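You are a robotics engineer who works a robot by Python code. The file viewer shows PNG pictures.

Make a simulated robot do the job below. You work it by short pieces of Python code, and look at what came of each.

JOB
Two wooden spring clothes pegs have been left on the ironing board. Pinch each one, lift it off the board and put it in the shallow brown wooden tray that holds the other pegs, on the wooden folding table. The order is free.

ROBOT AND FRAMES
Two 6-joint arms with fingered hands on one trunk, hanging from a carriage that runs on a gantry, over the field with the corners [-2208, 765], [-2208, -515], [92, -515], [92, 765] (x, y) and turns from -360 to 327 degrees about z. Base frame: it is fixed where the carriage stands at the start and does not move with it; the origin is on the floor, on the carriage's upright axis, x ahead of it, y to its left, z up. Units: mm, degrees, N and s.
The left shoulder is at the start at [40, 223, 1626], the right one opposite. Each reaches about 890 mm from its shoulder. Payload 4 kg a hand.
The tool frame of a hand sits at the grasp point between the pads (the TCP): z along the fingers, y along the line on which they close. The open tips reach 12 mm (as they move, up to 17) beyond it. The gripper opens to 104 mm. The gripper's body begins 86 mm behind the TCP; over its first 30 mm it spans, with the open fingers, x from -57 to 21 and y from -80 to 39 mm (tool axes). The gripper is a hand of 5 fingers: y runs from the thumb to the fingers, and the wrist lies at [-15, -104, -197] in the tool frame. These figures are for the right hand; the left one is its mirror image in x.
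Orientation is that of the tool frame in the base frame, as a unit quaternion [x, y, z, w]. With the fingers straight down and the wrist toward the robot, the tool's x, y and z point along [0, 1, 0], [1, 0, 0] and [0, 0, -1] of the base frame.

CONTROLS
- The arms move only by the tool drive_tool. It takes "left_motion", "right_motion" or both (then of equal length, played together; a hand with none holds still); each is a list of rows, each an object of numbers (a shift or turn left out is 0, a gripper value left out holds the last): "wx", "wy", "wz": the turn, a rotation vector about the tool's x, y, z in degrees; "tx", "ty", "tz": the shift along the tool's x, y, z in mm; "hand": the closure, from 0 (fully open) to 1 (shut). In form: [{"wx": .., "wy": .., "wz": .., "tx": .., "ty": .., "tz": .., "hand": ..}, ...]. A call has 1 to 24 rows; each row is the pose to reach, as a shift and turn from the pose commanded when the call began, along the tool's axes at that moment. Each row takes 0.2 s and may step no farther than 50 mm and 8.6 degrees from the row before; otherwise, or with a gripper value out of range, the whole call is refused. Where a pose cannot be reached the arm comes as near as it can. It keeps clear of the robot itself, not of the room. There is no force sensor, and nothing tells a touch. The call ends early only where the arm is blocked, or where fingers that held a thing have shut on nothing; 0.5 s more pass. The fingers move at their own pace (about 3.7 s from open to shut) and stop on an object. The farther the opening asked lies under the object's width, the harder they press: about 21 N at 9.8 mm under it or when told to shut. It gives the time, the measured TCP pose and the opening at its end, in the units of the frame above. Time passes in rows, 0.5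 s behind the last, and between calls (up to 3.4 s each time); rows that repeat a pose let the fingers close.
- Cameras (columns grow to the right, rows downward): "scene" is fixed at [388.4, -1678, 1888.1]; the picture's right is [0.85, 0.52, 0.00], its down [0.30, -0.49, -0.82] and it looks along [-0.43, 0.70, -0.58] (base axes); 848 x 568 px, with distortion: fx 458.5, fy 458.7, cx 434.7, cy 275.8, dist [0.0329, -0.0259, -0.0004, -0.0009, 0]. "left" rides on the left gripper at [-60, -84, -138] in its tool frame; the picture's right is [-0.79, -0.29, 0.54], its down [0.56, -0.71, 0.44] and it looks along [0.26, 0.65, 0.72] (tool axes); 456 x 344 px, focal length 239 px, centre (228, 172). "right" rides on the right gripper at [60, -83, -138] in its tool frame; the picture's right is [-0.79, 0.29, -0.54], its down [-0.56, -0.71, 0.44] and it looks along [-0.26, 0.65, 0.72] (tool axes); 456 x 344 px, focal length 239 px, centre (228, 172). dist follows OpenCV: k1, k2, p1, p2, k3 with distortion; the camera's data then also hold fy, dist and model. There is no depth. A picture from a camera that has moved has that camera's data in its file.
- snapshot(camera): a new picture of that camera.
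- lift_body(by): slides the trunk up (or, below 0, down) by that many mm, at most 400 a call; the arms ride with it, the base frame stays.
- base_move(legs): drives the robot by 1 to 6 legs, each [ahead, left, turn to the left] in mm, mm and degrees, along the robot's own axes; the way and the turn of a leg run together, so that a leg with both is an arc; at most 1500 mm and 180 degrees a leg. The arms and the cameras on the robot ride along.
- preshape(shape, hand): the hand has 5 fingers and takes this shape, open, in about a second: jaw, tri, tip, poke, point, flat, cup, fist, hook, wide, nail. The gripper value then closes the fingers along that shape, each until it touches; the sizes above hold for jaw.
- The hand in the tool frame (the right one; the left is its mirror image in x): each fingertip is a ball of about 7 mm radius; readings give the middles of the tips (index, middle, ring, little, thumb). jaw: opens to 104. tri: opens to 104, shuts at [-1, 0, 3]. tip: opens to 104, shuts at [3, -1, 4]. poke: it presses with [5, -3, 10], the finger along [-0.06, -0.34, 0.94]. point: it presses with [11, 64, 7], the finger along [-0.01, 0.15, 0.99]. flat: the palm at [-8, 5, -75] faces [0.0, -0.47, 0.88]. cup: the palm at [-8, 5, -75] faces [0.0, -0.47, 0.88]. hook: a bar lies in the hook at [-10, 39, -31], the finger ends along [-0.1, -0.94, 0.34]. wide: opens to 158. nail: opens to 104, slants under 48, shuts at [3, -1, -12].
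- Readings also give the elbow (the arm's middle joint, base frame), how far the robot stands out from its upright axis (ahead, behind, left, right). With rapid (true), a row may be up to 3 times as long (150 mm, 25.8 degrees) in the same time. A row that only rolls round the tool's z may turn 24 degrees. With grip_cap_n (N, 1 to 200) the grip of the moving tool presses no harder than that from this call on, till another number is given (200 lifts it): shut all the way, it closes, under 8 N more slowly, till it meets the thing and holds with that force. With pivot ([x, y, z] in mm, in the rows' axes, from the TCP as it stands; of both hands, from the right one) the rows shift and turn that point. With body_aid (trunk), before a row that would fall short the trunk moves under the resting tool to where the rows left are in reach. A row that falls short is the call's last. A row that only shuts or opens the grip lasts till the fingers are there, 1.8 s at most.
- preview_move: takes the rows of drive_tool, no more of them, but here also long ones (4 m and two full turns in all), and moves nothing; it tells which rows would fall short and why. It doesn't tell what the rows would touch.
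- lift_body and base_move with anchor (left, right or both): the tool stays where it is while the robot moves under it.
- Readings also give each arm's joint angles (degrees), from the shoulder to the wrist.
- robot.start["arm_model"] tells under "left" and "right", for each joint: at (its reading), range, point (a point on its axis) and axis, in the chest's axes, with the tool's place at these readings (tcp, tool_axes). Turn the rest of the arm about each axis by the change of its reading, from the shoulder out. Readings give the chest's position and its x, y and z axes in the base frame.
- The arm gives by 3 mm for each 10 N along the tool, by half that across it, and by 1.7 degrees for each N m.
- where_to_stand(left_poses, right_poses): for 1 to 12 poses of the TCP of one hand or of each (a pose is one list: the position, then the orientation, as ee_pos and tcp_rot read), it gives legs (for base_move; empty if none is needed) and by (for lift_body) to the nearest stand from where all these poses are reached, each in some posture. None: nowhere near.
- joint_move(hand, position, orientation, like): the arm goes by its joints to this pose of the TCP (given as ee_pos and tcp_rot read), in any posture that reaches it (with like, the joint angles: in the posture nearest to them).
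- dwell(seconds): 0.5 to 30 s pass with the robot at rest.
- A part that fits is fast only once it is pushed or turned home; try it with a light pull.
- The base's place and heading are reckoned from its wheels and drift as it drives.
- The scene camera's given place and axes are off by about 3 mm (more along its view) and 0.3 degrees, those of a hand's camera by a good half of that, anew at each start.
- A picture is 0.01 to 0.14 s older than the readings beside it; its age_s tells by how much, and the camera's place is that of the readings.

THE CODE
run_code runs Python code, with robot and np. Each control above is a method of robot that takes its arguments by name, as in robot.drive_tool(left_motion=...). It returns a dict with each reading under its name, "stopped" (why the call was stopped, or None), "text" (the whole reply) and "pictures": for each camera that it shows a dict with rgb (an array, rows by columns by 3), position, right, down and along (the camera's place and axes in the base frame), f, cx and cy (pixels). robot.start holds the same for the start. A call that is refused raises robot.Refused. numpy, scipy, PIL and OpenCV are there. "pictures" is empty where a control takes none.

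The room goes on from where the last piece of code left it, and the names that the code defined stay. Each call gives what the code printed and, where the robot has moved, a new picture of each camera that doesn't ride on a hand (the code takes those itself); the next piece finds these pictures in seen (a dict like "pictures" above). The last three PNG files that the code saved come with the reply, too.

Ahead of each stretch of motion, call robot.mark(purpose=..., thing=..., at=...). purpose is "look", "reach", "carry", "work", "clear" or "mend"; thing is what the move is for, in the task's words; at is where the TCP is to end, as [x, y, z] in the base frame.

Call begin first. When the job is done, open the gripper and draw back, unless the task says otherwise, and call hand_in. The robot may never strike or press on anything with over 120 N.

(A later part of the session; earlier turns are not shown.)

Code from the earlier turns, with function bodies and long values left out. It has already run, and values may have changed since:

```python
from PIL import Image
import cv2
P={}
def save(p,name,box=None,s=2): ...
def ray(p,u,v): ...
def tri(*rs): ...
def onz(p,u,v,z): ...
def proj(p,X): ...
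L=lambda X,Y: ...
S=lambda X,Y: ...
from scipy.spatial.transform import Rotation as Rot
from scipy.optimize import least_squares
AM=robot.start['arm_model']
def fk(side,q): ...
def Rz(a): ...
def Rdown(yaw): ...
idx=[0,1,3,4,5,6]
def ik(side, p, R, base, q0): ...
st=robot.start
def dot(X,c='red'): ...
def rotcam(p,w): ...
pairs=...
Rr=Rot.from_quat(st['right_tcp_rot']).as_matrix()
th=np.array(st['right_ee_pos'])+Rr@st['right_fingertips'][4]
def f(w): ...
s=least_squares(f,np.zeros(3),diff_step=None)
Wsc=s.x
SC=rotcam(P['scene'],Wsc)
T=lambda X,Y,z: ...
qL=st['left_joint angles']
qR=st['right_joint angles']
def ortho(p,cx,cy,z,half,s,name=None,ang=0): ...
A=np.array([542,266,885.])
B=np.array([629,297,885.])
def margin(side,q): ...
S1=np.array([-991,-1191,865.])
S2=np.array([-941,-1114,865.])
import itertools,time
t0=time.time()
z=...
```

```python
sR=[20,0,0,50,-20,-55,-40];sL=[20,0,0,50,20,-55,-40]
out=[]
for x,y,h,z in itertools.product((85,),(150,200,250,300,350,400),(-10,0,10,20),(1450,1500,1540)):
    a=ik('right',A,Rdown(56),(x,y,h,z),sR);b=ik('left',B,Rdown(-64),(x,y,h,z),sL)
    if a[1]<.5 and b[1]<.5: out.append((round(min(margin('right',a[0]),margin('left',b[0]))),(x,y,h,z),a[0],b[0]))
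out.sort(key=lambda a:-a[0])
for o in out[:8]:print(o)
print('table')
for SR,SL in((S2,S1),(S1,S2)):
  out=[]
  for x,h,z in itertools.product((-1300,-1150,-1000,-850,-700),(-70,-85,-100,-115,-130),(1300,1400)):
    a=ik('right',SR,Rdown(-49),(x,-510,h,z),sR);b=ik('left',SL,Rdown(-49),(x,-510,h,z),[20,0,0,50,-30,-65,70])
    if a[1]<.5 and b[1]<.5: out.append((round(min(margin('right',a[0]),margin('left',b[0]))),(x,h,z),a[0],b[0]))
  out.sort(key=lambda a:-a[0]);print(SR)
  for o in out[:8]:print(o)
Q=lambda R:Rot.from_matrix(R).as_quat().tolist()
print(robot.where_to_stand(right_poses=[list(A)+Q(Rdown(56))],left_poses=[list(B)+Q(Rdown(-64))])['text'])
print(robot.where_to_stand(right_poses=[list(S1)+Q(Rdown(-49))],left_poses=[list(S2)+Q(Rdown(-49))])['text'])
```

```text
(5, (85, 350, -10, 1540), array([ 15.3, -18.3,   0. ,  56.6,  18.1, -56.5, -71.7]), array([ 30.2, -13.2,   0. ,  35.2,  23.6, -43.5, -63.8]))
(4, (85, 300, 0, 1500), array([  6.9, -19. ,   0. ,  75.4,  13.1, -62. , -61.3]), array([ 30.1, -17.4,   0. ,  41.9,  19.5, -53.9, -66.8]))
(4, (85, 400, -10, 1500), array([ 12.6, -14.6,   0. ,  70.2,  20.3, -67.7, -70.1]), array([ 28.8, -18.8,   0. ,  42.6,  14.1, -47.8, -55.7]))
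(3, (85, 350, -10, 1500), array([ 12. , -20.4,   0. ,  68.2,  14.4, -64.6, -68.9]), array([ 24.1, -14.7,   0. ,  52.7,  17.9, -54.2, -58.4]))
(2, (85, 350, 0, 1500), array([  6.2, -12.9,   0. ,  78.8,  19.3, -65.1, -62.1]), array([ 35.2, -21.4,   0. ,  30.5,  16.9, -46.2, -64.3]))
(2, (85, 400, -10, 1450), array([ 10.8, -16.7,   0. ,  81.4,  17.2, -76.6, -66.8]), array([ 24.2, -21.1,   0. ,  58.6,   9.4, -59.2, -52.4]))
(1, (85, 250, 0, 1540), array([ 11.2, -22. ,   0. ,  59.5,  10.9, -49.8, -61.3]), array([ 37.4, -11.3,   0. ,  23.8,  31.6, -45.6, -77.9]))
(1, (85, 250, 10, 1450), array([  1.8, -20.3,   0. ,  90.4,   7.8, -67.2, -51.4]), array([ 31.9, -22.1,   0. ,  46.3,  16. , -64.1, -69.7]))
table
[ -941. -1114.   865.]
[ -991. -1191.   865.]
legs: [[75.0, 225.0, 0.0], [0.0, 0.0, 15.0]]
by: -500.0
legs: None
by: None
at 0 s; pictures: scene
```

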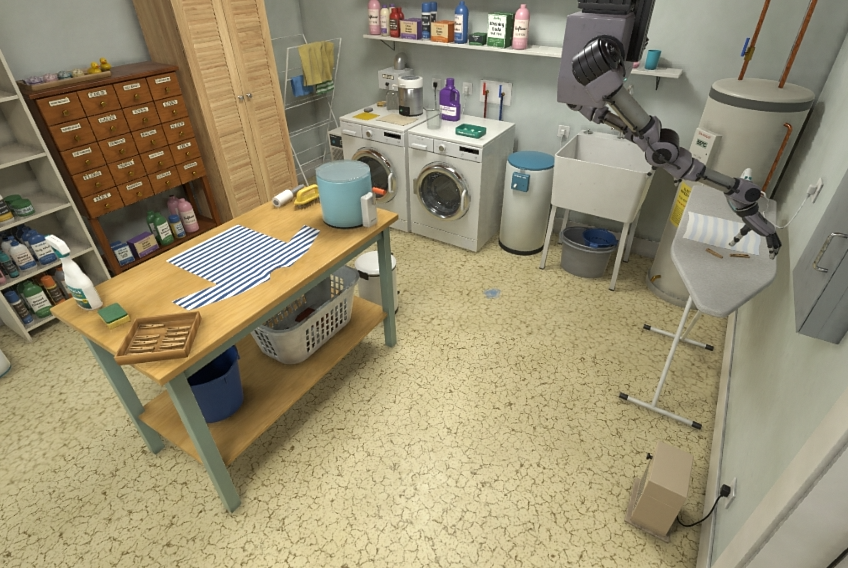

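```python
b0=(0.5,0,0,1625)
tgt=[457,-34,1085]
q1,e,el=ik('right',tgt,Rdown(58),b0,sR);print(q1,e,el)
for t in np.linspace(0,1,11):
    p,R,pts=fk('right',np.array(qR)*(1-t)+q1*t);print(p+[0,0,1625],'z',np.round(R[:,2],2).tolist(),'finger',p+R@[0,65,10]+[0,0,1625])
print('iron top/base',onz(SC,748,170,1130),onz(SC,745,205,882), 'boiler foot',onz(SC,660,300,0),'board end',onz(SC,695,186,882))
for x,h,z in itertools.product((-900,-750,-600),(-50,-70,-90),(1400,)):
    print(x,h,z,ik('right',S1,Rdown(-49),(x,-510,h,z),sR)[:2],ik('right',S2,Rdown(-49),(x,-510,h,z),sR)[:2])
```

```text
[  5.5 -22.9   0.   90.1   8.8 -76.2 -60.4] 0.0 [ 101.1  -88.8 1312.5]
[ 621.4   43.1 1051.6] z [0.0, 0.0, -1.0] finger [ 686.4   43.1 1041.6]
[ 662.3   36.  1075.1] z [0.27, -0.01, -0.96] finger [ 727.6   36.5 1083.1]
[ 688.    39.1 1107.3] z [0.5, 0.02, -0.87] finger [ 749.2   43.8 1130.8]
[ 696.3   51.1 1139. ] z [0.65, 0.1, -0.76] finger [ 750.8   62.6 1173.9]
[ 687.9   67.8 1162.1] z [0.72, 0.2, -0.67] finger [ 734.8   87.8 1203.6]
[ 665.8   83.2 1171.1] z [0.71, 0.31, -0.63] finger [ 705.6  112.7 1214.4]
[ 633.9   90.7 1164.7] z [0.64, 0.38, -0.66] finger [ 668.3  129.5 1205.2]
[ 595.8   84.4 1145.9] z [0.53, 0.39, -0.75] finger [ 627.1  131.8 1179.1]
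[ 553.5   60.8 1121. ] z [0.38, 0.32, -0.87] finger [ 584.1  114.8 1142.9]
[ 507.4   20.  1098. ] z [0.2, 0.18, -0.96] finger [ 539.3   77.1 1105.2]
[ 456.5  -34.  1085. ] z [0.0, -0.0, -1.0] finger [ 490.9   21.1 1075. ]
iron top/base [ 561.5  592.2 1130. ] [625.7 831.4 882. ] boiler foot [ 425.9 1151.5    0. ] board end [392.4 946.3 882. ]
-900 -50 1400 (array([ -2.3,  36.6,   0. ,  85.1,  40.1, -47. ,  -5.3]), 0.0) (array([ -9.6,  27.7,   0. ,  99.1,  24.8, -51.6,   4.1]), 0.0)
-900 -70 1400 (array([ 25.4,  10. ,   0. ,  65. ,  26.7, -57.7, -30.3]), 0.0) (array([ 13.5,   1.8,   0. ,  83. ,  16. , -62.2, -24. ]), 0.0)
-900 -90 1400 (array([ 54.7,  -9.6,   0. ,  14.2,  22.9, -39.5, -48.5]), 3.8) (array([ 28.7, -17.4,   0. ,  57.9,   7. , -57.3, -38.8]), 0.0)
-750 -50 1400 (array([-18.9,  57. ,   0. ,  80.4,  71.9, -30. , -18. ]), 0.0) (array([-32.4,  54. ,   0. ,  98.1,  41.6, -26. ,  13. ]), 0.0)
-750 -70 1400 (array([ 21.2,  27.2,   0. ,  63.9,  47.8, -57.5, -39.7]), 0.0) (array([  5.5,  23.4,   0. ,  87.6,  38.6, -59.2, -25.8]), 0.0)
-750 -90 1400 (array([ 54.5,   3.9,   0. ,  16.7,  36.8, -47.6, -63. ]), 6.1) (array([ 27.1,  -1. ,   0. ,  65.1,  24.8, -64.8, -45.9]), 0.0)
-600 -50 1400 (array([-17. ,  64.7,   0. ,  51.5, 120.4, -38.4, -67.6]), 0.0) (array([-48.8,  78.8,   0. ,  76.8, 161.6, -13.7, -84. ]), 0.0)
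-600 -70 1400 (array([ 32. ,  39.4,   0. ,  35.6,  68.1, -57.9, -66.8]), 0.0) (array([  0.6,  43.2,   0. ,  78.3,  65.8, -50.9, -38.3]), 0.0)
-600 -90 1400 (array([ 53.3,  16.1,   0. ,  18.3,  46.4, -50.8, -73.8]), 33.0) (array([ 32. ,  15.3,   0. ,  54.9,  43.4, -65.3, -57.1]), 0.0)
at 0 s; pictures: none, as the robot has not moved
```

```python
def onx(p,u,v,x):
    o,d=ray(p,u,v);return o+d*(x-o[0])/d[0]
print(onx(P['right'],345,111,812),onx(P['right'],455,33,812))
print([onx(SC,793,271,x) for x in (700,740,780,812)])
print([onx(P['right'],400,128,x) for x in (700,740,780)])
print('skirting',onz(P['right'],260,322,0),onz(P['right'],360,323,0))
def show(r,side=None):
    global last
    last=r
    print('stopped',r['stopped'],'t',r['clock'],'base',r['robot x, y, heading'],'chest',r['chest position'])
    for s in ([side] if side else ['left','right']):
        R=Rot.from_quat(r[s+'_tcp_rot']).as_matrix()
        print(' ',s,r[s+'_ee_pos'],'yaw %.1f'%np.degrees(np.arctan2(R[1,1],R[0,1])),'z',np.round(R[:,2],3).tolist(),'open',r[s+'_opening'],'q',r[s+'_joint angles'],'\n   tips',r[s+'_fingertips'])
robot.mark(purpose='reach',thing='near clothes peg on the ironing board',at=[542,266,885])
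show(robot.preshape(shape='nail',hand='right'),'right')
p=robot.snapshot(camera='right')['pictures']['right'];save(p,'r.png')
```

```text
[ 812.   -38.  1094.5] [ 812.   -36.6 1201.3]
[array([ 700. , -229.3, 1146.6]), array([ 740. ,  -43.3, 1051.4]), array([780. , 142.7, 956.2]), array([812. , 291.5, 880.1])]
[array([ 700. ,  -15. , 1150.3]), array([ 740. ,  -44.4, 1140.2]), array([ 780. ,  -73.7, 1130.2])]
skirting [ 853.1 -821.     0. ] [ 1157.5 -1691.5     0. ]
stopped None t 0.9 base [1.2, 1.1, -0.1] chest [0.5, -0.2, 1625.0]
  right [620.1, 42.0, 1052.4] yaw 0.0 z [0.0, 0.0, -1.0] open 99.0 q [38.6, -18.2, 0.0, 31.4, 148.9, 37.2, -153.9] 
   tips [[11.3, 56.6, 2.6], [-9.8, -4.1, -41.6], [-25.9, -7.4, -49.6], [-42.2, -10.9, -54.2], [0.4, -58.8, 1.4]]
at 1 s; pictures: scene, r.png
```

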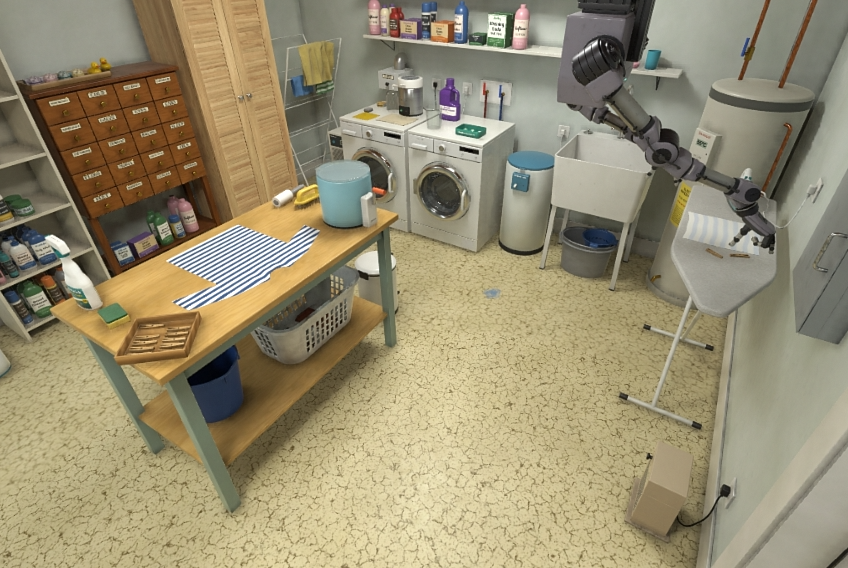

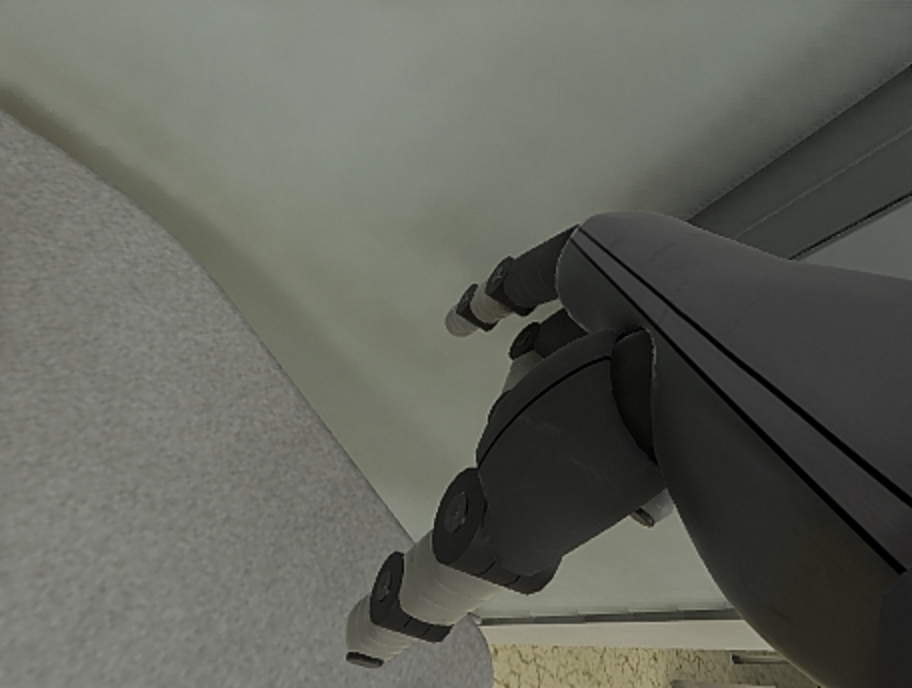

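```python
out=[]
for x,y,h,z in itertools.product((0,15),(250,280,310,340,380),(-10,-5,0,5),(1400,1430,1460,1490)):
    a=ik('right',A,Rdown(57),(x,y,h,z),sR);b=ik('left',B,Rdown(-66),(x,y,h,z),sL)
    if a[1]<.5 and b[1]<.5: out.append((round(min(margin('right',a[0]),margin('left',b[0])),1),(x,y,h,z),a[0],b[0]))
out.sort(key=lambda a:-a[0])
for o in out[:16]:print(o)
b1=(0,300,0,1625)
q1,e,el=ik('right',[542,266,1170],Rdown(57),b1,sR);print(q1,e,el)
for t in np.linspace(0,1,11):
    p,R,pts=fk('right',np.array(qR)*(1-t)+q1*t);print(p+[0,300,1625],'finger',p+R@[0,65,10]+[0,300,1625])
```

```text
(np.float64(5.7), (0, 380, -10, 1430), array([ 26.9, -17.3,   0. ,  61. ,  17.6, -70.9, -64.7]), array([ 45.9, -14.2,   0. ,  28.8,  21.6, -51.5, -57.9]))
(np.float64(5.4), (15, 310, 0, 1430), array([ 17.7, -17.5,   0. ,  74.6,  13.6, -71. , -56.8]), array([ 48.9, -16.9,   0. ,  22.4,  23.7, -52.6, -66.5]))
(np.float64(5.2), (15, 380, -10, 1430), array([ 23.7, -17.8,   0. ,  65.9,  16.7, -72.9, -64.8]), array([ 39.5, -15.2,   0. ,  39.9,  18.5, -56.2, -55.9]))
(np.float64(5.1), (0, 310, 0, 1400), array([ 20.2, -17.9,   0. ,  76.4,  12.9, -74.9, -55. ]), array([ 49.5, -17.2,   0. ,  27. ,  22.2, -57.2, -63.7]))
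(np.float64(4.8), (15, 340, -5, 1430), array([ 20.3, -18.2,   0. ,  70.6,  14.6, -71.9, -60.7]), array([ 42. , -15.8,   0. ,  35.5,  20.5, -56.6, -60.8]))
(np.float64(4.6), (0, 380, -10, 1400), array([ 26.1, -18.4,   0. ,  67.5,  15.9, -76.3, -62.7]), array([ 41.3, -15.1,   0. ,  42.4,  17.9, -60.1, -54.1]))
(np.float64(4.3), (15, 310, 0, 1400), array([ 17.4, -18.7,   0. ,  80.2,  12. , -76.2, -55.4]), array([ 42.4, -18.1,   0. ,  39.6,  18.9, -62.9, -61.7]))
(np.float64(4.2), (0, 340, -5, 1400), array([ 22.8, -18.8,   0. ,  72.2,  13.8, -75.5, -58.8]), array([ 43.7, -15.9,   0. ,  38. ,  19.7, -60.4, -58.7]))
(np.float64(4.2), (0, 380, -5, 1400), array([ 22.8, -14. ,   0. ,  74.2,  18.6, -77.8, -59.6]), array([ 50.1, -18.8,   0. ,  24.8,  19.2, -52.5, -57.6]))
(np.float64(4.0), (15, 380, -10, 1400), array([ 23.1, -19. ,   0. ,  72. ,  15.1, -78.1, -63. ]), array([ 37. , -16.1,   0. ,  49.6,  16. , -63.1, -53.2]))
(np.float64(3.8), (15, 280, 5, 1400), array([ 15.3, -17.9,   0. ,  83.3,  11. , -75. , -51.5]), array([ 48.3, -19.2,   0. ,  28.4,  21.4, -59.6, -66.5]))
(np.float64(3.5), (15, 340, -5, 1400), array([ 19.9, -19.5,   0. ,  76.3,  13. , -77. , -59.1]), array([ 38.8, -16.8,   0. ,  46.5,  17.6, -64. , -57.6]))
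(np.float64(3.1), (15, 380, -5, 1400), array([ 20. , -14.5,   0. ,  78.3,  17.9, -79.3, -59.7]), array([ 42.7, -19.9,   0. ,  37.8,  15.5, -58.4, -55.8]))
(np.float64(2.8), (15, 310, -5, 1460), array([ 21.8, -20.2,   0. ,  61.6,  13.3, -64.1, -61.4]), array([ 45.7, -12.3,   0. ,  24.2,  27. , -50.6, -67.5]))
(np.float64(2.7), (15, 380, -10, 1460), array([ 25. , -16.7,   0. ,  58.6,  18.6, -67.2, -66.9]), array([ 47.5, -14. ,   0. ,  19.7,  24.7, -44.7, -61.8]))
(np.float64(2.5), (15, 340, 0, 1400), array([ 17.1, -14.9,   0. ,  82.2,  15.8, -78. , -55.7]), array([ 45.4, -20.5,   0. ,  32.9,  17.6, -58.4, -60.4]))
[ 21.1 -21.5   0.   84.9   8.8 -83.9 -52.3] 0.0 [ 183.3  203.2 1337.2]
[ 621.4  343.1 1051.6] finger [ 686.4  343.1 1041.6]
[ 676.3  336.7 1089.8] finger [ 741.3  337.  1099.7]
[ 712.7  342.1 1137.9] finger [ 772.5  346.6 1164.8]
[ 728.2  357.4 1184.4] finger [ 779.9  369.  1223.5]
[ 724.6  377.6 1219.4] finger [ 767.2  397.9 1265.1]
[ 706.5  395.4 1236.6] finger [ 741.2  425.5 1283.7]
[ 679.8  403.4 1235.3] finger [ 708.8  443.2 1278.9]
[ 649.1  395.2 1219.7] finger [ 675.4  443.9 1255.2]
[ 616.5  368.  1197.8] finger [ 643.3  423.3 1221.1]
[ 581.6  323.  1178.7] finger [ 611.8  380.9 1186.3]
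[ 542.  266. 1170.] finger [ 577.4  320.5 1160. ]
at 1 s; pictures: none, as the robot has not moved
```

```python
from scipy.spatial.transform import Slerp
def pose(side,r=None):
    r=r or last
    return np.array(r[side+'_ee_pos'],float),Rot.from_quat(r[side+'_tcp_rot']).as_matrix()
def torows(side,poses,hand=None,start=None):
    p0,R_=start or pose(side);rows=[]
    for i,(p,R) in enumerate(poses):
        t=R_.T@(np.array(p)-p0);w=np.degrees(Rot.from_matrix(R_.T@R).as_rotvec())
        row=dict(zip(('wx','wy','wz','tx','ty','tz'),map(float,np.r_[w,t])))
        if hand is not None: row['hand']=float(hand if np.isscalar(hand) else hand[i])
        rows.append(row)
    return rows
def curve(side,pts,R,n,start=None,ease=True):
    # bezier from the present pose through control points
    p0,R_=start or pose(side);C=[p0]+[np.array(p,float) for p in pts]
    sl=Slerp([0,1],Rot.from_matrix([R_,R]));out=[]
    for i in range(1,n+1):
        t=i/n
        if ease:t=.4*t+.6*(3*t*t-2*t**3)
        t=min(t,1.);c=list(C)
        while len(c)>1:c=[a*(1-t)+b*t for a,b in zip(c,c[1:])]
        out.append((c[0],sl(t).as_matrix()))
    return out
pr=curve('right',[[510,0,1060]],Rdown(0),12);pl=curve('left',[[475,245,1115]],Rdown(-66),12)
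qa,e,_=ik('right',*pr[-1],b0,qR);print(qa,e)
print(ik('left',*pl[-1],b0,qL))
q1,e,el=ik('right',[457,-49,1075],Rdown(57),b0,sR);print(q1,e)
for t in np.linspace(0,1,6):
    p,R,pts=fk('right',qa*(1-t)+q1*t);print(p+[0,0,1625])
print(robot.preview_move(left_motion=torows('left',pl,.75),right_motion=torows('right',pr,.75))['text'])
```

```text
[   6.4  -20.8    0.    79.3  154.2   49.7 -172. ] 8.8
(array([ 10.3,  11.6,   0. ,  94. ,  45. , -87.1, -61.8]), 0.0, array([ 130.2,  292.4, 1298.7]))
[  5.2 -20.5   0.   89.7  11.  -74.9 -59.8] 0.0
[ 511.3    1.6 1057.8]
[ 595.7  -50.  1117.3]
[ 629.5  -31.5 1184.8]
[ 607.9   18.9 1189.5]
[ 544.6   24.6 1129.9]
[ 456.5  -49.  1075. ]
right hand would fall short: row 2, 3, 4, 5, 6, 7, 8, 9, 10, 11, 12 (row 2: the arm would meet the robot's body; short by 10.0 mm and 0.0 degrees; no clear posture reaches the last pose from here; it does with the tool turned by [30.0, 0.0, 0.0] degrees about the base axes; with body_aid the robot looks for a place from which the rows are in reach)
left fingertips at the last pose, as now bent (base frame): [[489.0, 187.0, 1112.0], [509.0, 195.0, 1111.0], [528.0, 203.0, 1115.0], [548.0, 217.0, 1133.0], [452.0, 298.0, 1113.0]]
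right fingertips at the last pose, as now bent (base frame): [[568.0, 12.0, 1057.0], [507.0, -9.0, 1102.0], [503.0, -25.0, 1110.0], [500.0, -41.0, 1115.0], [452.0, 1.0, 1058.0]]
at 1 s; pictures: scene
```

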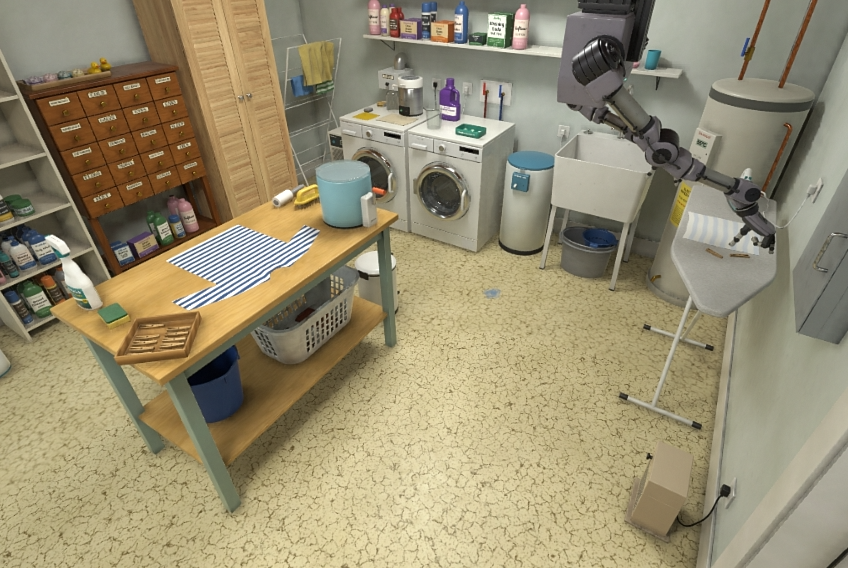

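```python
for q1_ in(0,15,30,45):
    res=[]
    for q2_ in(5,0,-4,-8,-12,-16,-20):
        p,R,_=fk('left',[q1_,q2_,0,90-q1_,20,-65,-60])
        t=robot.preview_move(left_motion=torows('left',[(p+[0,0,1625],R)]))['text']
        res.append((q2_,'short' not in t.split('\n')[0] or t.split('\n')[0][:0]))
        tt=t
    print(q1_,res)
print(tt)
p,R,_=fk('left',[15,15,0,75,20,-65,-60]);r=robot.preview_move(left_motion=torows('left',[(p+[0,0,1625],R)]));print(r)
```

```text
0 [(5, True), (0, True), (-4, True), (-8, True), (-12, True), (-16, ''), (-20, '')]
15 [(5, True), (0, True), (-4, True), (-8, True), (-12, ''), (-16, ''), (-20, '')]
30 [(5, True), (0, True), (-4, True), (-8, True), (-12, True), (-16, ''), (-20, '')]
45 [(5, True), (0, True), (-4, True), (-8, True), (-12, True), (-16, ''), (-20, '')]
left hand would fall short: row 1 (row 1: the arm would meet the robot's body; short by 258.0 mm and 31.0 degrees; another posture of the arm reaches the last pose; with body_aid the robot looks for a place from which the rows are in reach)
left fingertips at the last pose, as now bent (base frame): [[661.0, -99.0, 1178.0], [681.0, -91.0, 1178.0], [700.0, -82.0, 1183.0], [719.0, -67.0, 1201.0], [624.0, 12.0, 1168.0]]
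{'stopped': None, 'text': 'every row is in reach\nleft fingertips at the last pose, as now bent (base frame): [[557.0, 364.0, 1041.0], [573.0, 376.0, 1047.0], [589.0, 387.0, 1057.0], [603.0, 396.0, 1082.0], [487.0, 450.0, 1081.0]]', 'every row is in reach': '', 'left fingertips at the last pose, as now bent (base frame)': [[557.0, 364.0, 1041.0], [573.0, 376.0, 1047.0], [589.0, 387.0, 1057.0], [603.0, 396.0, 1082.0], [487.0, 450.0, 1081.0]], 'pictures': {}}
at 1 s; pictures: scene
```

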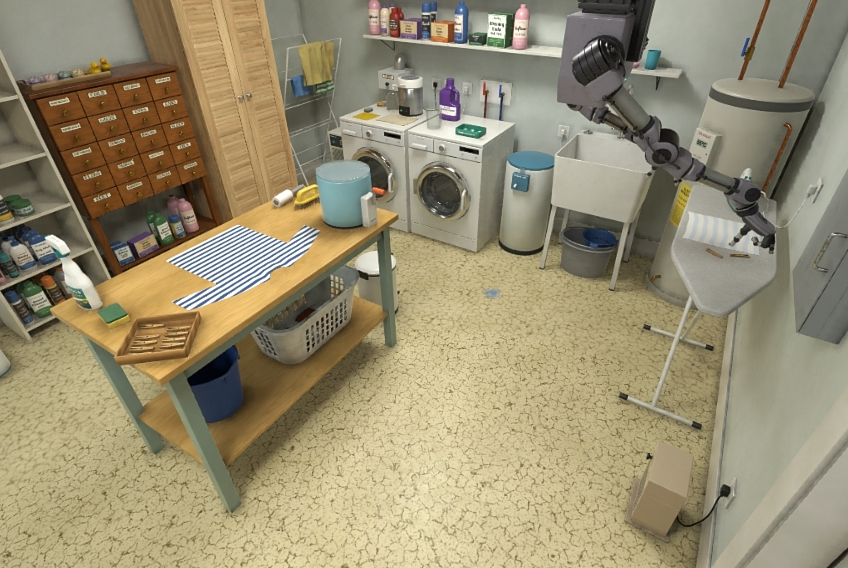

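```python
print(ik('left',B,Rdown(-66),(85,150,0,1510),sL),ik('left',B+[0,0,90],Rdown(-66),(85,150,0,1510),sL))
print(ik('right',A,Rdown(57),(60,420,0,1510),sR),ik('right',A+[0,0,90],Rdown(57),(60,420,0,1510),sR))
q1,e,el=ik('right',[482,-154,1085],Rdown(57),b0,sR);print(q1,e)
pl=curve('left',[[544,147,1095]],Rdown(-66),14)
for tg,yw in (([530,-70,1055],-15),([520,-90,1055],-20),([540,-60,1052],-12)):
    pr=curve('right',[tg],Rdown(yw),14)
    qa,e,_=ik('right',*pr[-1],b0,qR);print(tg,yw,qa,e)
    print([fk('right',qa*(1-t)+q1*t)[0]+[0,0,1625] for t in (.2,.35,.5,.65,.8)])
    print(robot.preview_move(left_motion=torows('left',pl,.75),right_motion=torows('right',pr,.75))['text'].split('\n')[0])
```

```text
(array([ 28.4,  -2.5,   0. ,  47.8,  35. , -63.7, -77.6]), 0.0, array([ 315. ,  358.3, 1221.8])) (array([ 22.7,  -3.3,   0. ,  73.2,  30.6, -80.2, -66.2]), 0.0, array([ 285.4,  353.2, 1204.7]))
(array([ 11.2,  -3.2,   0. ,  72.7,  30.2, -65.3, -65.3]), 0.0, array([ 196.5,  216. , 1178.9])) (array([  8.9,  -4.3,   0. ,  91.9,  26.6, -80.1, -56.9]), 0.0, array([ 182.8,  222.6, 1175.6]))
[  8.8  -4.2   0.   91.1  26.7 -79.3 -57.3] 0.0
[530, -70, 1055] -15 [   8.6  -14.2    0.    80.4  153.1   54.2 -158.4] 0.0
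[array([ 620.7, -130.3, 1127.1]), array([ 652.7, -124.5, 1187.4]), array([ 651.3,  -90.2, 1213.6]), array([ 621.5,  -61.7, 1192.8]), array([ 570.8,  -70.8, 1141.2])]
right hand would fall short: row 2, 3, 4, 5, 6, 7, 8, 9, 10, 11, 12, 13, 14 (row 2: the arm would meet the robot's body; short by 10.0 mm and 1.0 degrees; no clear posture reaches the last pose from here; it does with the tool turned by [4.0, 14.0, 0.0] degrees about the base axes; with body_aid the robot looks for a place from which the rows are in reach)
[520, -90, 1055] -20 [   6.7  -13.3    0.    83.6  151.4   56.4 -153.9] 0.0
[array([ 612.8, -147.2, 1129.5]), array([ 647. , -138.1, 1190.3]), array([ 647.9, -100.2, 1216.3]), array([ 620.1,  -68.4, 1194.8]), array([ 570.5,  -74.4, 1142.4])]
right hand would fall short: row 2, 3, 4, 5, 6, 7, 8, 9, 10, 11, 12, 13, 14 (row 2: the arm would meet the robot's body; short by 11.0 mm and 1.0 degrees; no clear posture reaches the last pose from here; it does with the tool turned by [5.0, 14.0, 0.0] degrees about the base axes; with body_aid the robot looks for a place from which the rows are in reach)
[540, -60, 1052] -12 [  10.7  -14.2    0.    76.8  154.6   52.4 -160.7] 0.0
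[array([ 628.8, -120.7, 1123.1]), array([ 658.9, -116.3, 1183. ]), array([ 655.1,  -84.1, 1209.6]), array([ 623.3,  -57.9, 1189.7]), array([ 571.3,  -69. , 1139.5])]
right hand would fall short: row 2, 3, 4, 5, 6, 7, 8, 9, 10, 11, 12, 13, 14 (row 2: the arm would meet the robot's body; short by 8.0 mm and 1.0 degrees; no clear posture reaches the last pose from here; it does with the tool turned by [3.0, 15.0, 0.0] degrees about the base axes; with body_aid the robot looks for a place from which the rows are in reach)
at 1 s; pictures: scene
```

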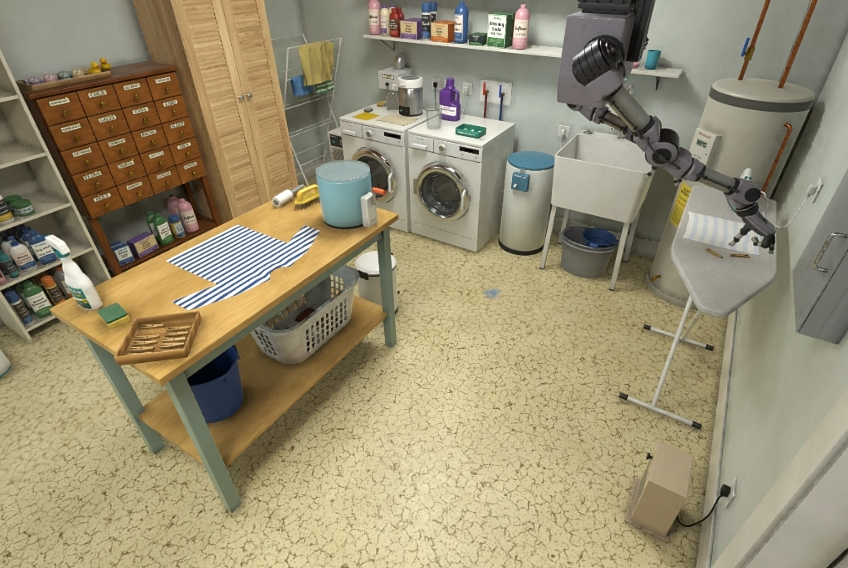

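```python
for c,tg,yw in (([610,-80,1055],[520,-140,1060],-22),([615,-100,1055],[530,-154,1060],-25),([600,-60,1055],[520,-130,1060],-20)):
    pr=curve('right',[c,tg],Rdown(yw),14)
    qs=np.array([ik('right',*p,b0,qR)[0] for p in pr]);qa=qs[-1];print(tg,yw,qa,qs[:,1],qs[:,4].max(),qs[:,6].min())
    print([fk('right',qa*(1-t)+q1*t)[0]+[0,0,1625] for t in (.2,.35,.5,.65,.8)])
    print(robot.preview_move(left_motion=torows('left',pl,.75),right_motion=torows('right',pr,.75))['text'].split('\n')[0])
```

```text
[520, -140, 1060] -22 [   6.2   -7.     0.    86.7  157.5   58.9 -153.6] [-17.7 -17.  -16.1 -15.  -14.  -12.9 -11.8 -10.7  -9.8  -9.   -8.3  -7.7
  -7.3  -7. ] 157.5662663156407 -159.42624971304622
[array([ 612.6, -190.7, 1136.1]), array([ 647.5, -174.7, 1198.2]), array([ 649.7, -128.3, 1224.4]), array([ 622.9,  -87. , 1201.5]), array([ 573. ,  -84.1, 1146.2])]
every row is in reach
[530, -154, 1060] -25 [   8.1   -5.7    0.    84.8  156.9   59.9 -150.2] [-17.6 -16.7 -15.6 -14.3 -13.  -11.7 -10.5  -9.3  -8.3  -7.5  -6.8  -6.3
  -5.9  -5.7] 157.58976129775425 -158.8885627129762
[array([ 621.2, -201.2, 1137.2]), array([ 654.9, -182.7, 1199.2]), array([ 655.7, -134.3, 1225. ]), array([ 627.3,  -91.4, 1201.8]), array([ 575.6,  -86.8, 1146.4])]
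every row is in reach
[520, -130, 1060] -20 [   6.1   -7.9    0.    86.4  157.8   58.1 -155.7] [-17.8 -17.3 -16.6 -15.8 -14.9 -14.  -13.1 -12.1 -11.2 -10.3  -9.5  -8.8
  -8.3  -7.9] 157.78361076214813 -159.7938982703148
[array([ 612.3, -182.6, 1135.2]), array([ 647. , -168.3, 1197.2]), array([ 649. , -123.4, 1223.6]), array([ 622. ,  -83.6, 1200.9]), array([ 572.3,  -82.1, 1145.9])]
right hand would fall short: row 2, 3, 4, 5, 6, 7, 8, 9, 10, 11, 12, 13, 14 (row 2: the arm would meet the robot's body; short by 5.0 mm and 1.0 degrees; another posture of the arm reaches the last pose; with body_aid the robot looks for a place from which the rows are in reach)
at 1 s; pictures: scene
```

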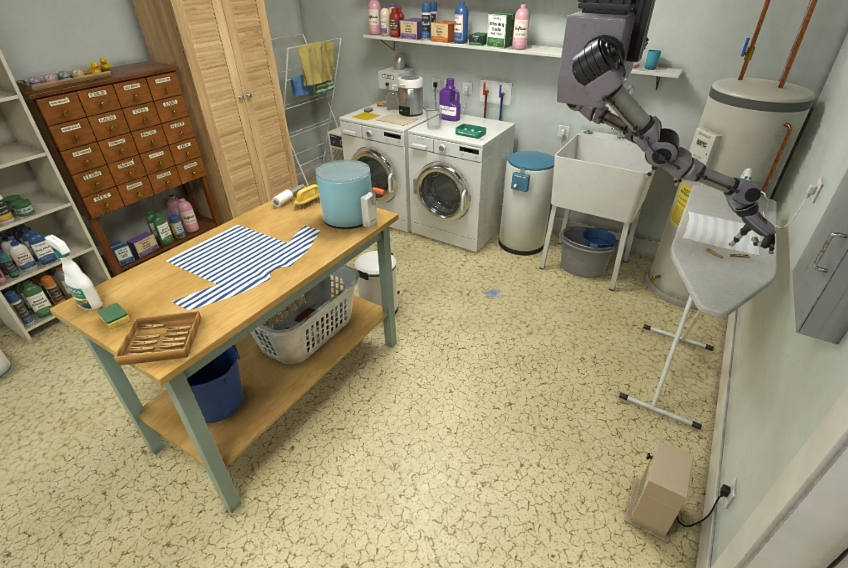

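```python
pr=curve('right',[[610,-100,1055],[485,-154,1065]],Rdown(-24),14)
t=robot.preview_move(left_motion=torows('left',pl,.74),right_motion=torows('right',pr,.74))['text'].split('\n')[0];print(t)
if t.startswith('every'):
    robot.mark(purpose='reach',thing='far clothes peg on the ironing board',at=[629,297,980])
    show(robot.preshape(shape='nail',hand='left'),'left')
    show(robot.drive_tool(left_motion=torows('left',pl,.74),right_motion=torows('right',pr,.74)))
    PL1=robot.snapshot(camera='left')['pictures']['left'];save(PL1,'l.png')
    if not last['stopped']:
        robot.mark(purpose='reach',thing='near clothes peg on the ironing board',at=[482,-154,1085])
        show(robot.joint_move(hand='right',position=[482,-154,1085],orientation=Q(Rdown(57)),like=q1.tolist()))
        PR1=robot.snapshot(camera='right')['pictures']['right'];save(PR1,'r.png')
```

```text
every row is in reach
stopped None t 1.8 base [1.2, 1.1, -0.1] chest [0.5, -0.2, 1625.0]
  left [266.5, 361.9, 1105.1] yaw -0.0 z [0.001, 0.001, -1.0] open 99.1 q [-42.9, 28.4, 0.0, 123.0, 7.2, -42.1, 22.7] 
   tips [[-11.2, 56.8, 3.7], [10.1, -4.3, -41.6], [25.1, -6.9, -49.7], [43.3, -11.0, -54.1], [0.0, -58.8, 2.1]]
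stopped None t 5.2 base [1.2, 1.1, -0.1] chest [0.4, -0.2, 1625.0]
  left [544.9, 147.7, 1094.1] yaw -66.0 z [0.0, 0.0, -1.0] open 27.9 q [22.8, -3.2, 0.0, 73.8, 30.6, -80.8, -65.9] 
   tips [[-8.1, 20.4, -12.0], [9.9, -3.6, -47.4], [25.8, -7.6, -54.7], [41.8, -10.0, -62.2], [-1.7, -22.0, -13.1]]
  right [486.0, -153.0, 1062.8] yaw -23.9 z [0.0, 0.0, -1.0] open 26.1 q [0.4, -6.2, 0.0, 94.2, 157.7, 60.8, -152.8] 
   tips [[8.9, 19.3, -12.3], [-9.8, -3.6, -47.9], [-26.3, -8.1, -54.6], [-42.9, -9.8, -61.7], [0.6, -21.3, -12.7]]
stopped None t 8.8 base [1.2, 1.1, -0.1] chest [0.6, -0.2, 1625.3]
  left [545.0, 147.8, 1094.2] yaw -65.9 z [0.002, -0.002, -1.0] open 27.9 q [22.7, -3.2, 0.0, 73.8, 30.6, -80.7, -65.9] 
   tips [[-8.1, 20.4, -12.0], [9.9, -3.6, -47.4], [25.8, -7.6, -54.7], [41.8, -10.0, -62.2], [-1.7, -22.0, -13.1]]
  right [481.9, -153.4, 1084.7] yaw 57.1 z [-0.001, -0.002, -1.0] open 26.1 q [8.9, -4.2, 0.0, 90.8, 26.7, -79.2, -57.5] 
   tips [[8.9, 19.3, -12.3], [-9.8, -3.6, -47.9], [-26.3, -8.1, -54.6], [-42.9, -9.8, -61.7], [0.6, -21.3, -12.7]]
at 9 s; pictures: scene, l.png, r.png
```

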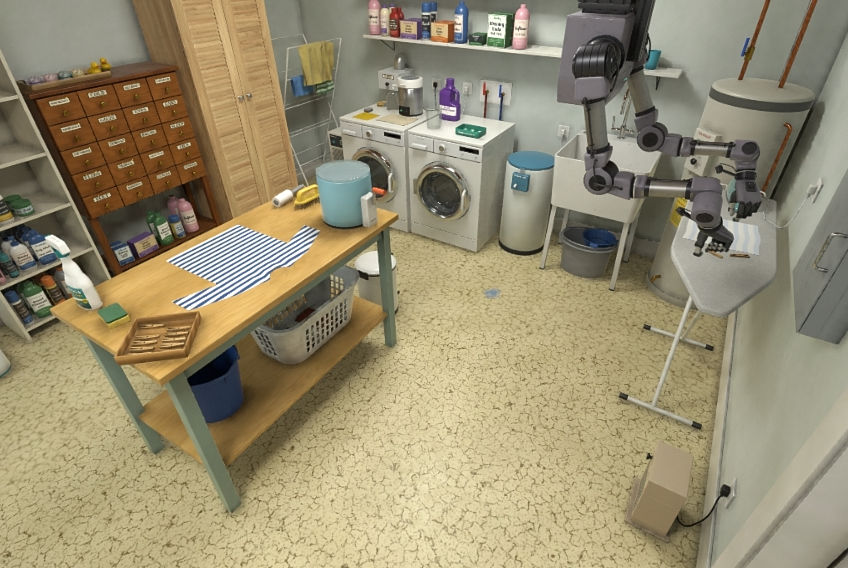

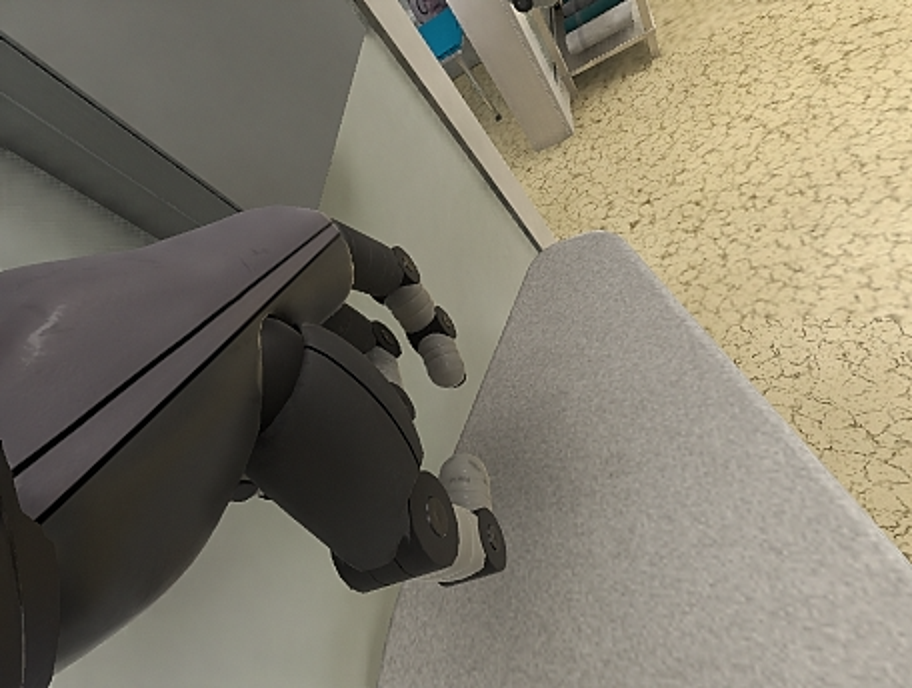

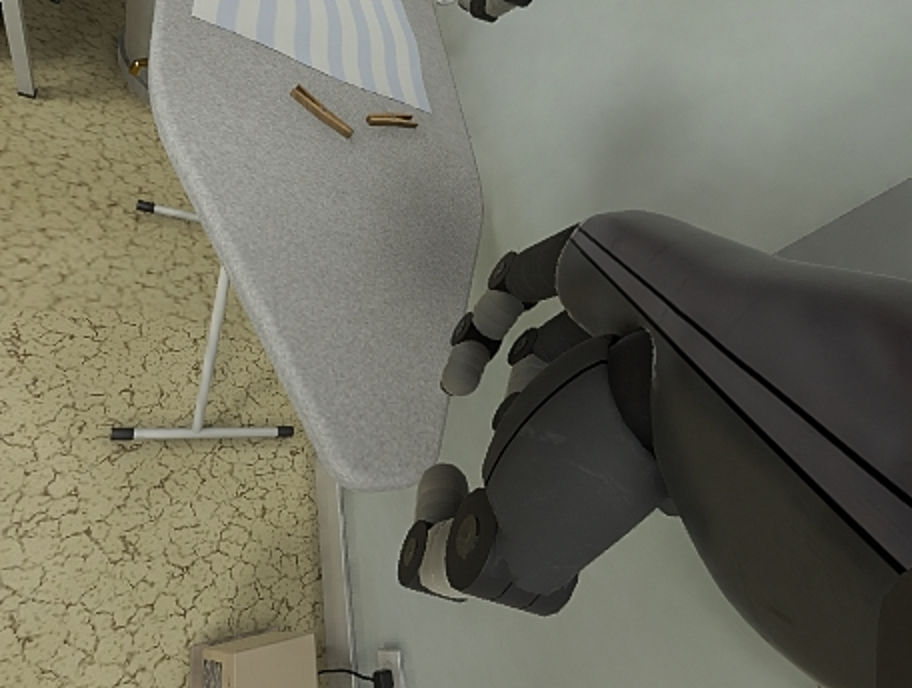

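```python
for n,l,r_ in [('A tail',(580,440),(295,91)),('A head',(610,180),(350,133)),('B head',(440,225),(367,120)),('B tail',(245,168),(415,121)),('cloth1',(568,912),(192,15)),('cloth2',(105,198),(431,112))]:
    print(n,tri(L(*l),ray(PR1,r_[0]/2,r_[1]/2)))
robot.mark(purpose='reach',thing='far clothes peg on the ironing board',at=[629,297,980])
show(robot.base_move(legs=[[84,149,0]]))
PL2=robot.snapshot(camera='left')['pictures']['left']
if not last['stopped']:
    show(robot.lift_body(by=-115))
PL3=robot.snapshot(camera='left')['pictures']['left'];save(PL3,'l.png')
PR3=robot.snapshot(camera='right')['pictures']['right'];save(PR3,'r.png')
```

```text
A tail (array([512.7, 285.7, 884.2]), [1.5, 1.5])
A head (array([569. , 246.5, 887.9]), [1.8, 1.8])
B head (array([594.4, 281.9, 885.6]), [2.0, 2.0])
B tail (array([662. , 312.8, 885.5]), [0.5, 0.5])
cloth1 (array([414.4, 340.2, 883.6]), [0.9, 0.9])
cloth2 (array([694.6, 349.1, 882.5]), [0.6, 0.6])
stopped None t 10.4 base [83.2, 152.6, 0.0] chest [84.0, 150.5, 1625.9]
  left [629.5, 297.0, 1095.2] yaw -66.0 z [0.0, -0.002, -1.0] open 27.9 q [22.8, -3.2, 0.0, 73.8, 30.6, -80.7, -65.9] 
   tips [[-8.1, 20.4, -12.0], [9.9, -3.6, -47.4], [25.8, -7.6, -54.7], [41.8, -10.0, -62.2], [-1.7, -22.0, -13.1]]
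  right [565.5, -4.5, 1085.1] yaw 57.0 z [0.002, -0.001, -1.0] open 26.1 q [8.8, -4.2, 0.0, 90.9, 26.8, -79.2, -57.5] 
   tips [[8.9, 19.3, -12.3], [-9.8, -3.6, -47.9], [-26.3, -8.1, -54.6], [-42.9, -9.8, -61.7], [0.6, -21.3, -12.7]]
stopped None t 12.4 base [83.5, 153.0, 0.0] chest [83.5, 150.9, 1511.2]
  left [628.6, 298.0, 980.1] yaw -66.0 z [0.0, -0.002, -1.0] open 27.9 q [22.7, -3.2, 0.0, 74.0, 30.6, -80.8, -65.8] 
   tips [[-8.1, 20.4, -12.0], [9.9, -3.6, -47.4], [25.8, -7.6, -54.7], [41.8, -10.0, -62.2], [-1.7, -22.0, -13.1]]
  right [566.3, -3.5, 969.9] yaw 57.0 z [0.002, -0.001, -1.0] open 26.1 q [8.8, -4.1, 0.0, 91.0, 26.8, -79.3, -57.5] 
   tips [[8.9, 19.3, -12.3], [-9.8, -3.6, -47.9], [-26.3, -8.1, -54.6], [-42.9, -9.8, -61.7], [0.6, -21.3, -12.7]]
at 12 s; pictures: scene, l.png, r.png
```

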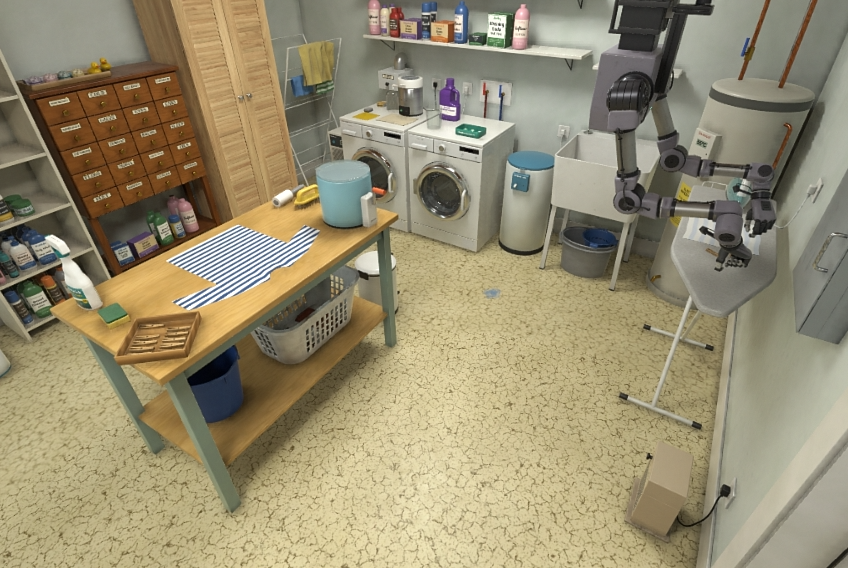

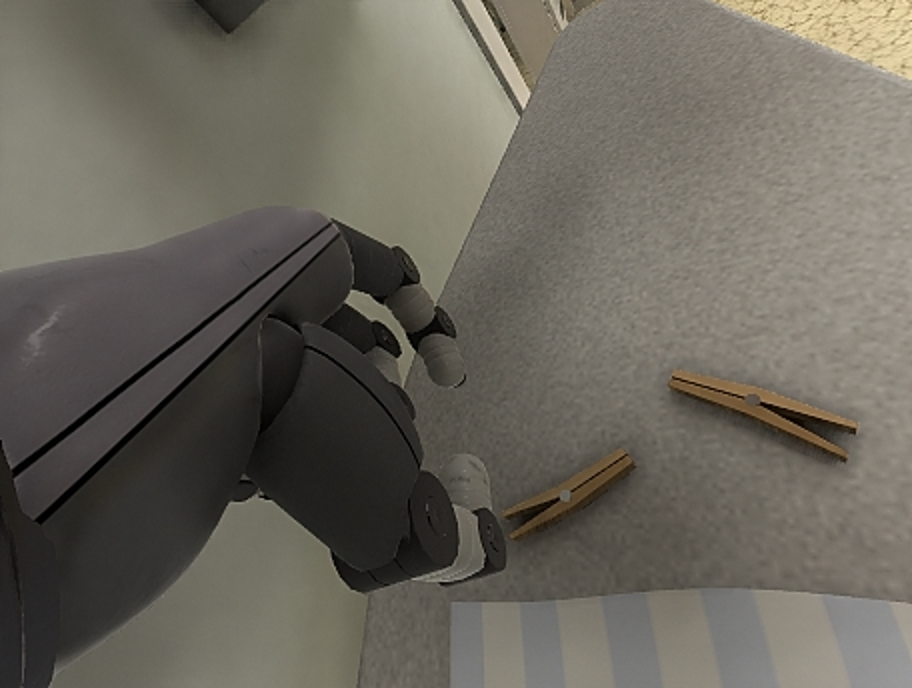

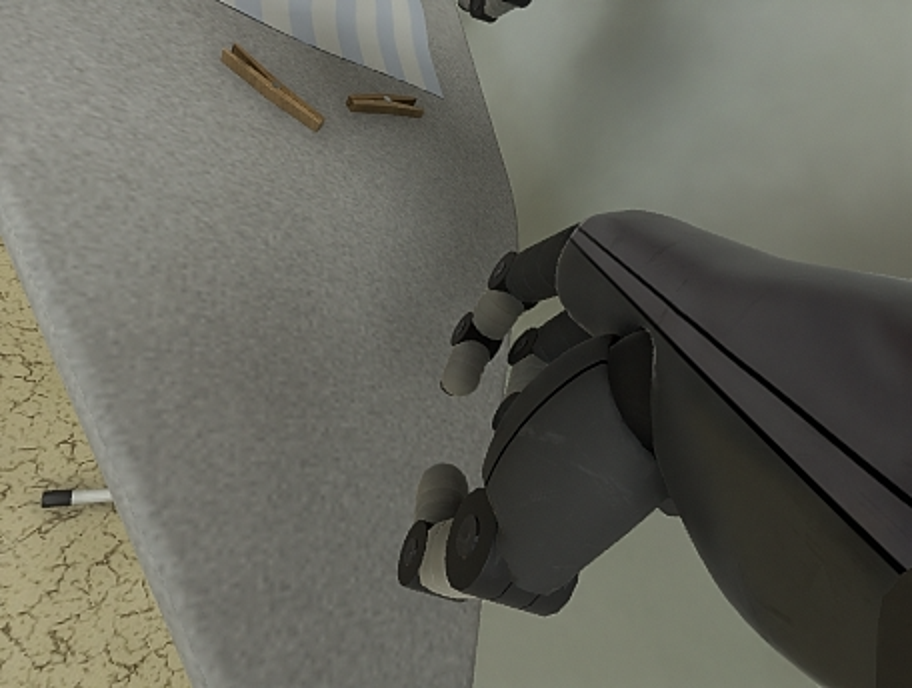

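```python
save(PL3,'l.png',(200,160,440,320),5)
save(PL2,'l2.png',(200,160,440,344),5)
save(PR3,'r.png',(100,0,240,80),8)
```

```text
at 12 s; pictures: l.png, l2.png, r.png
```

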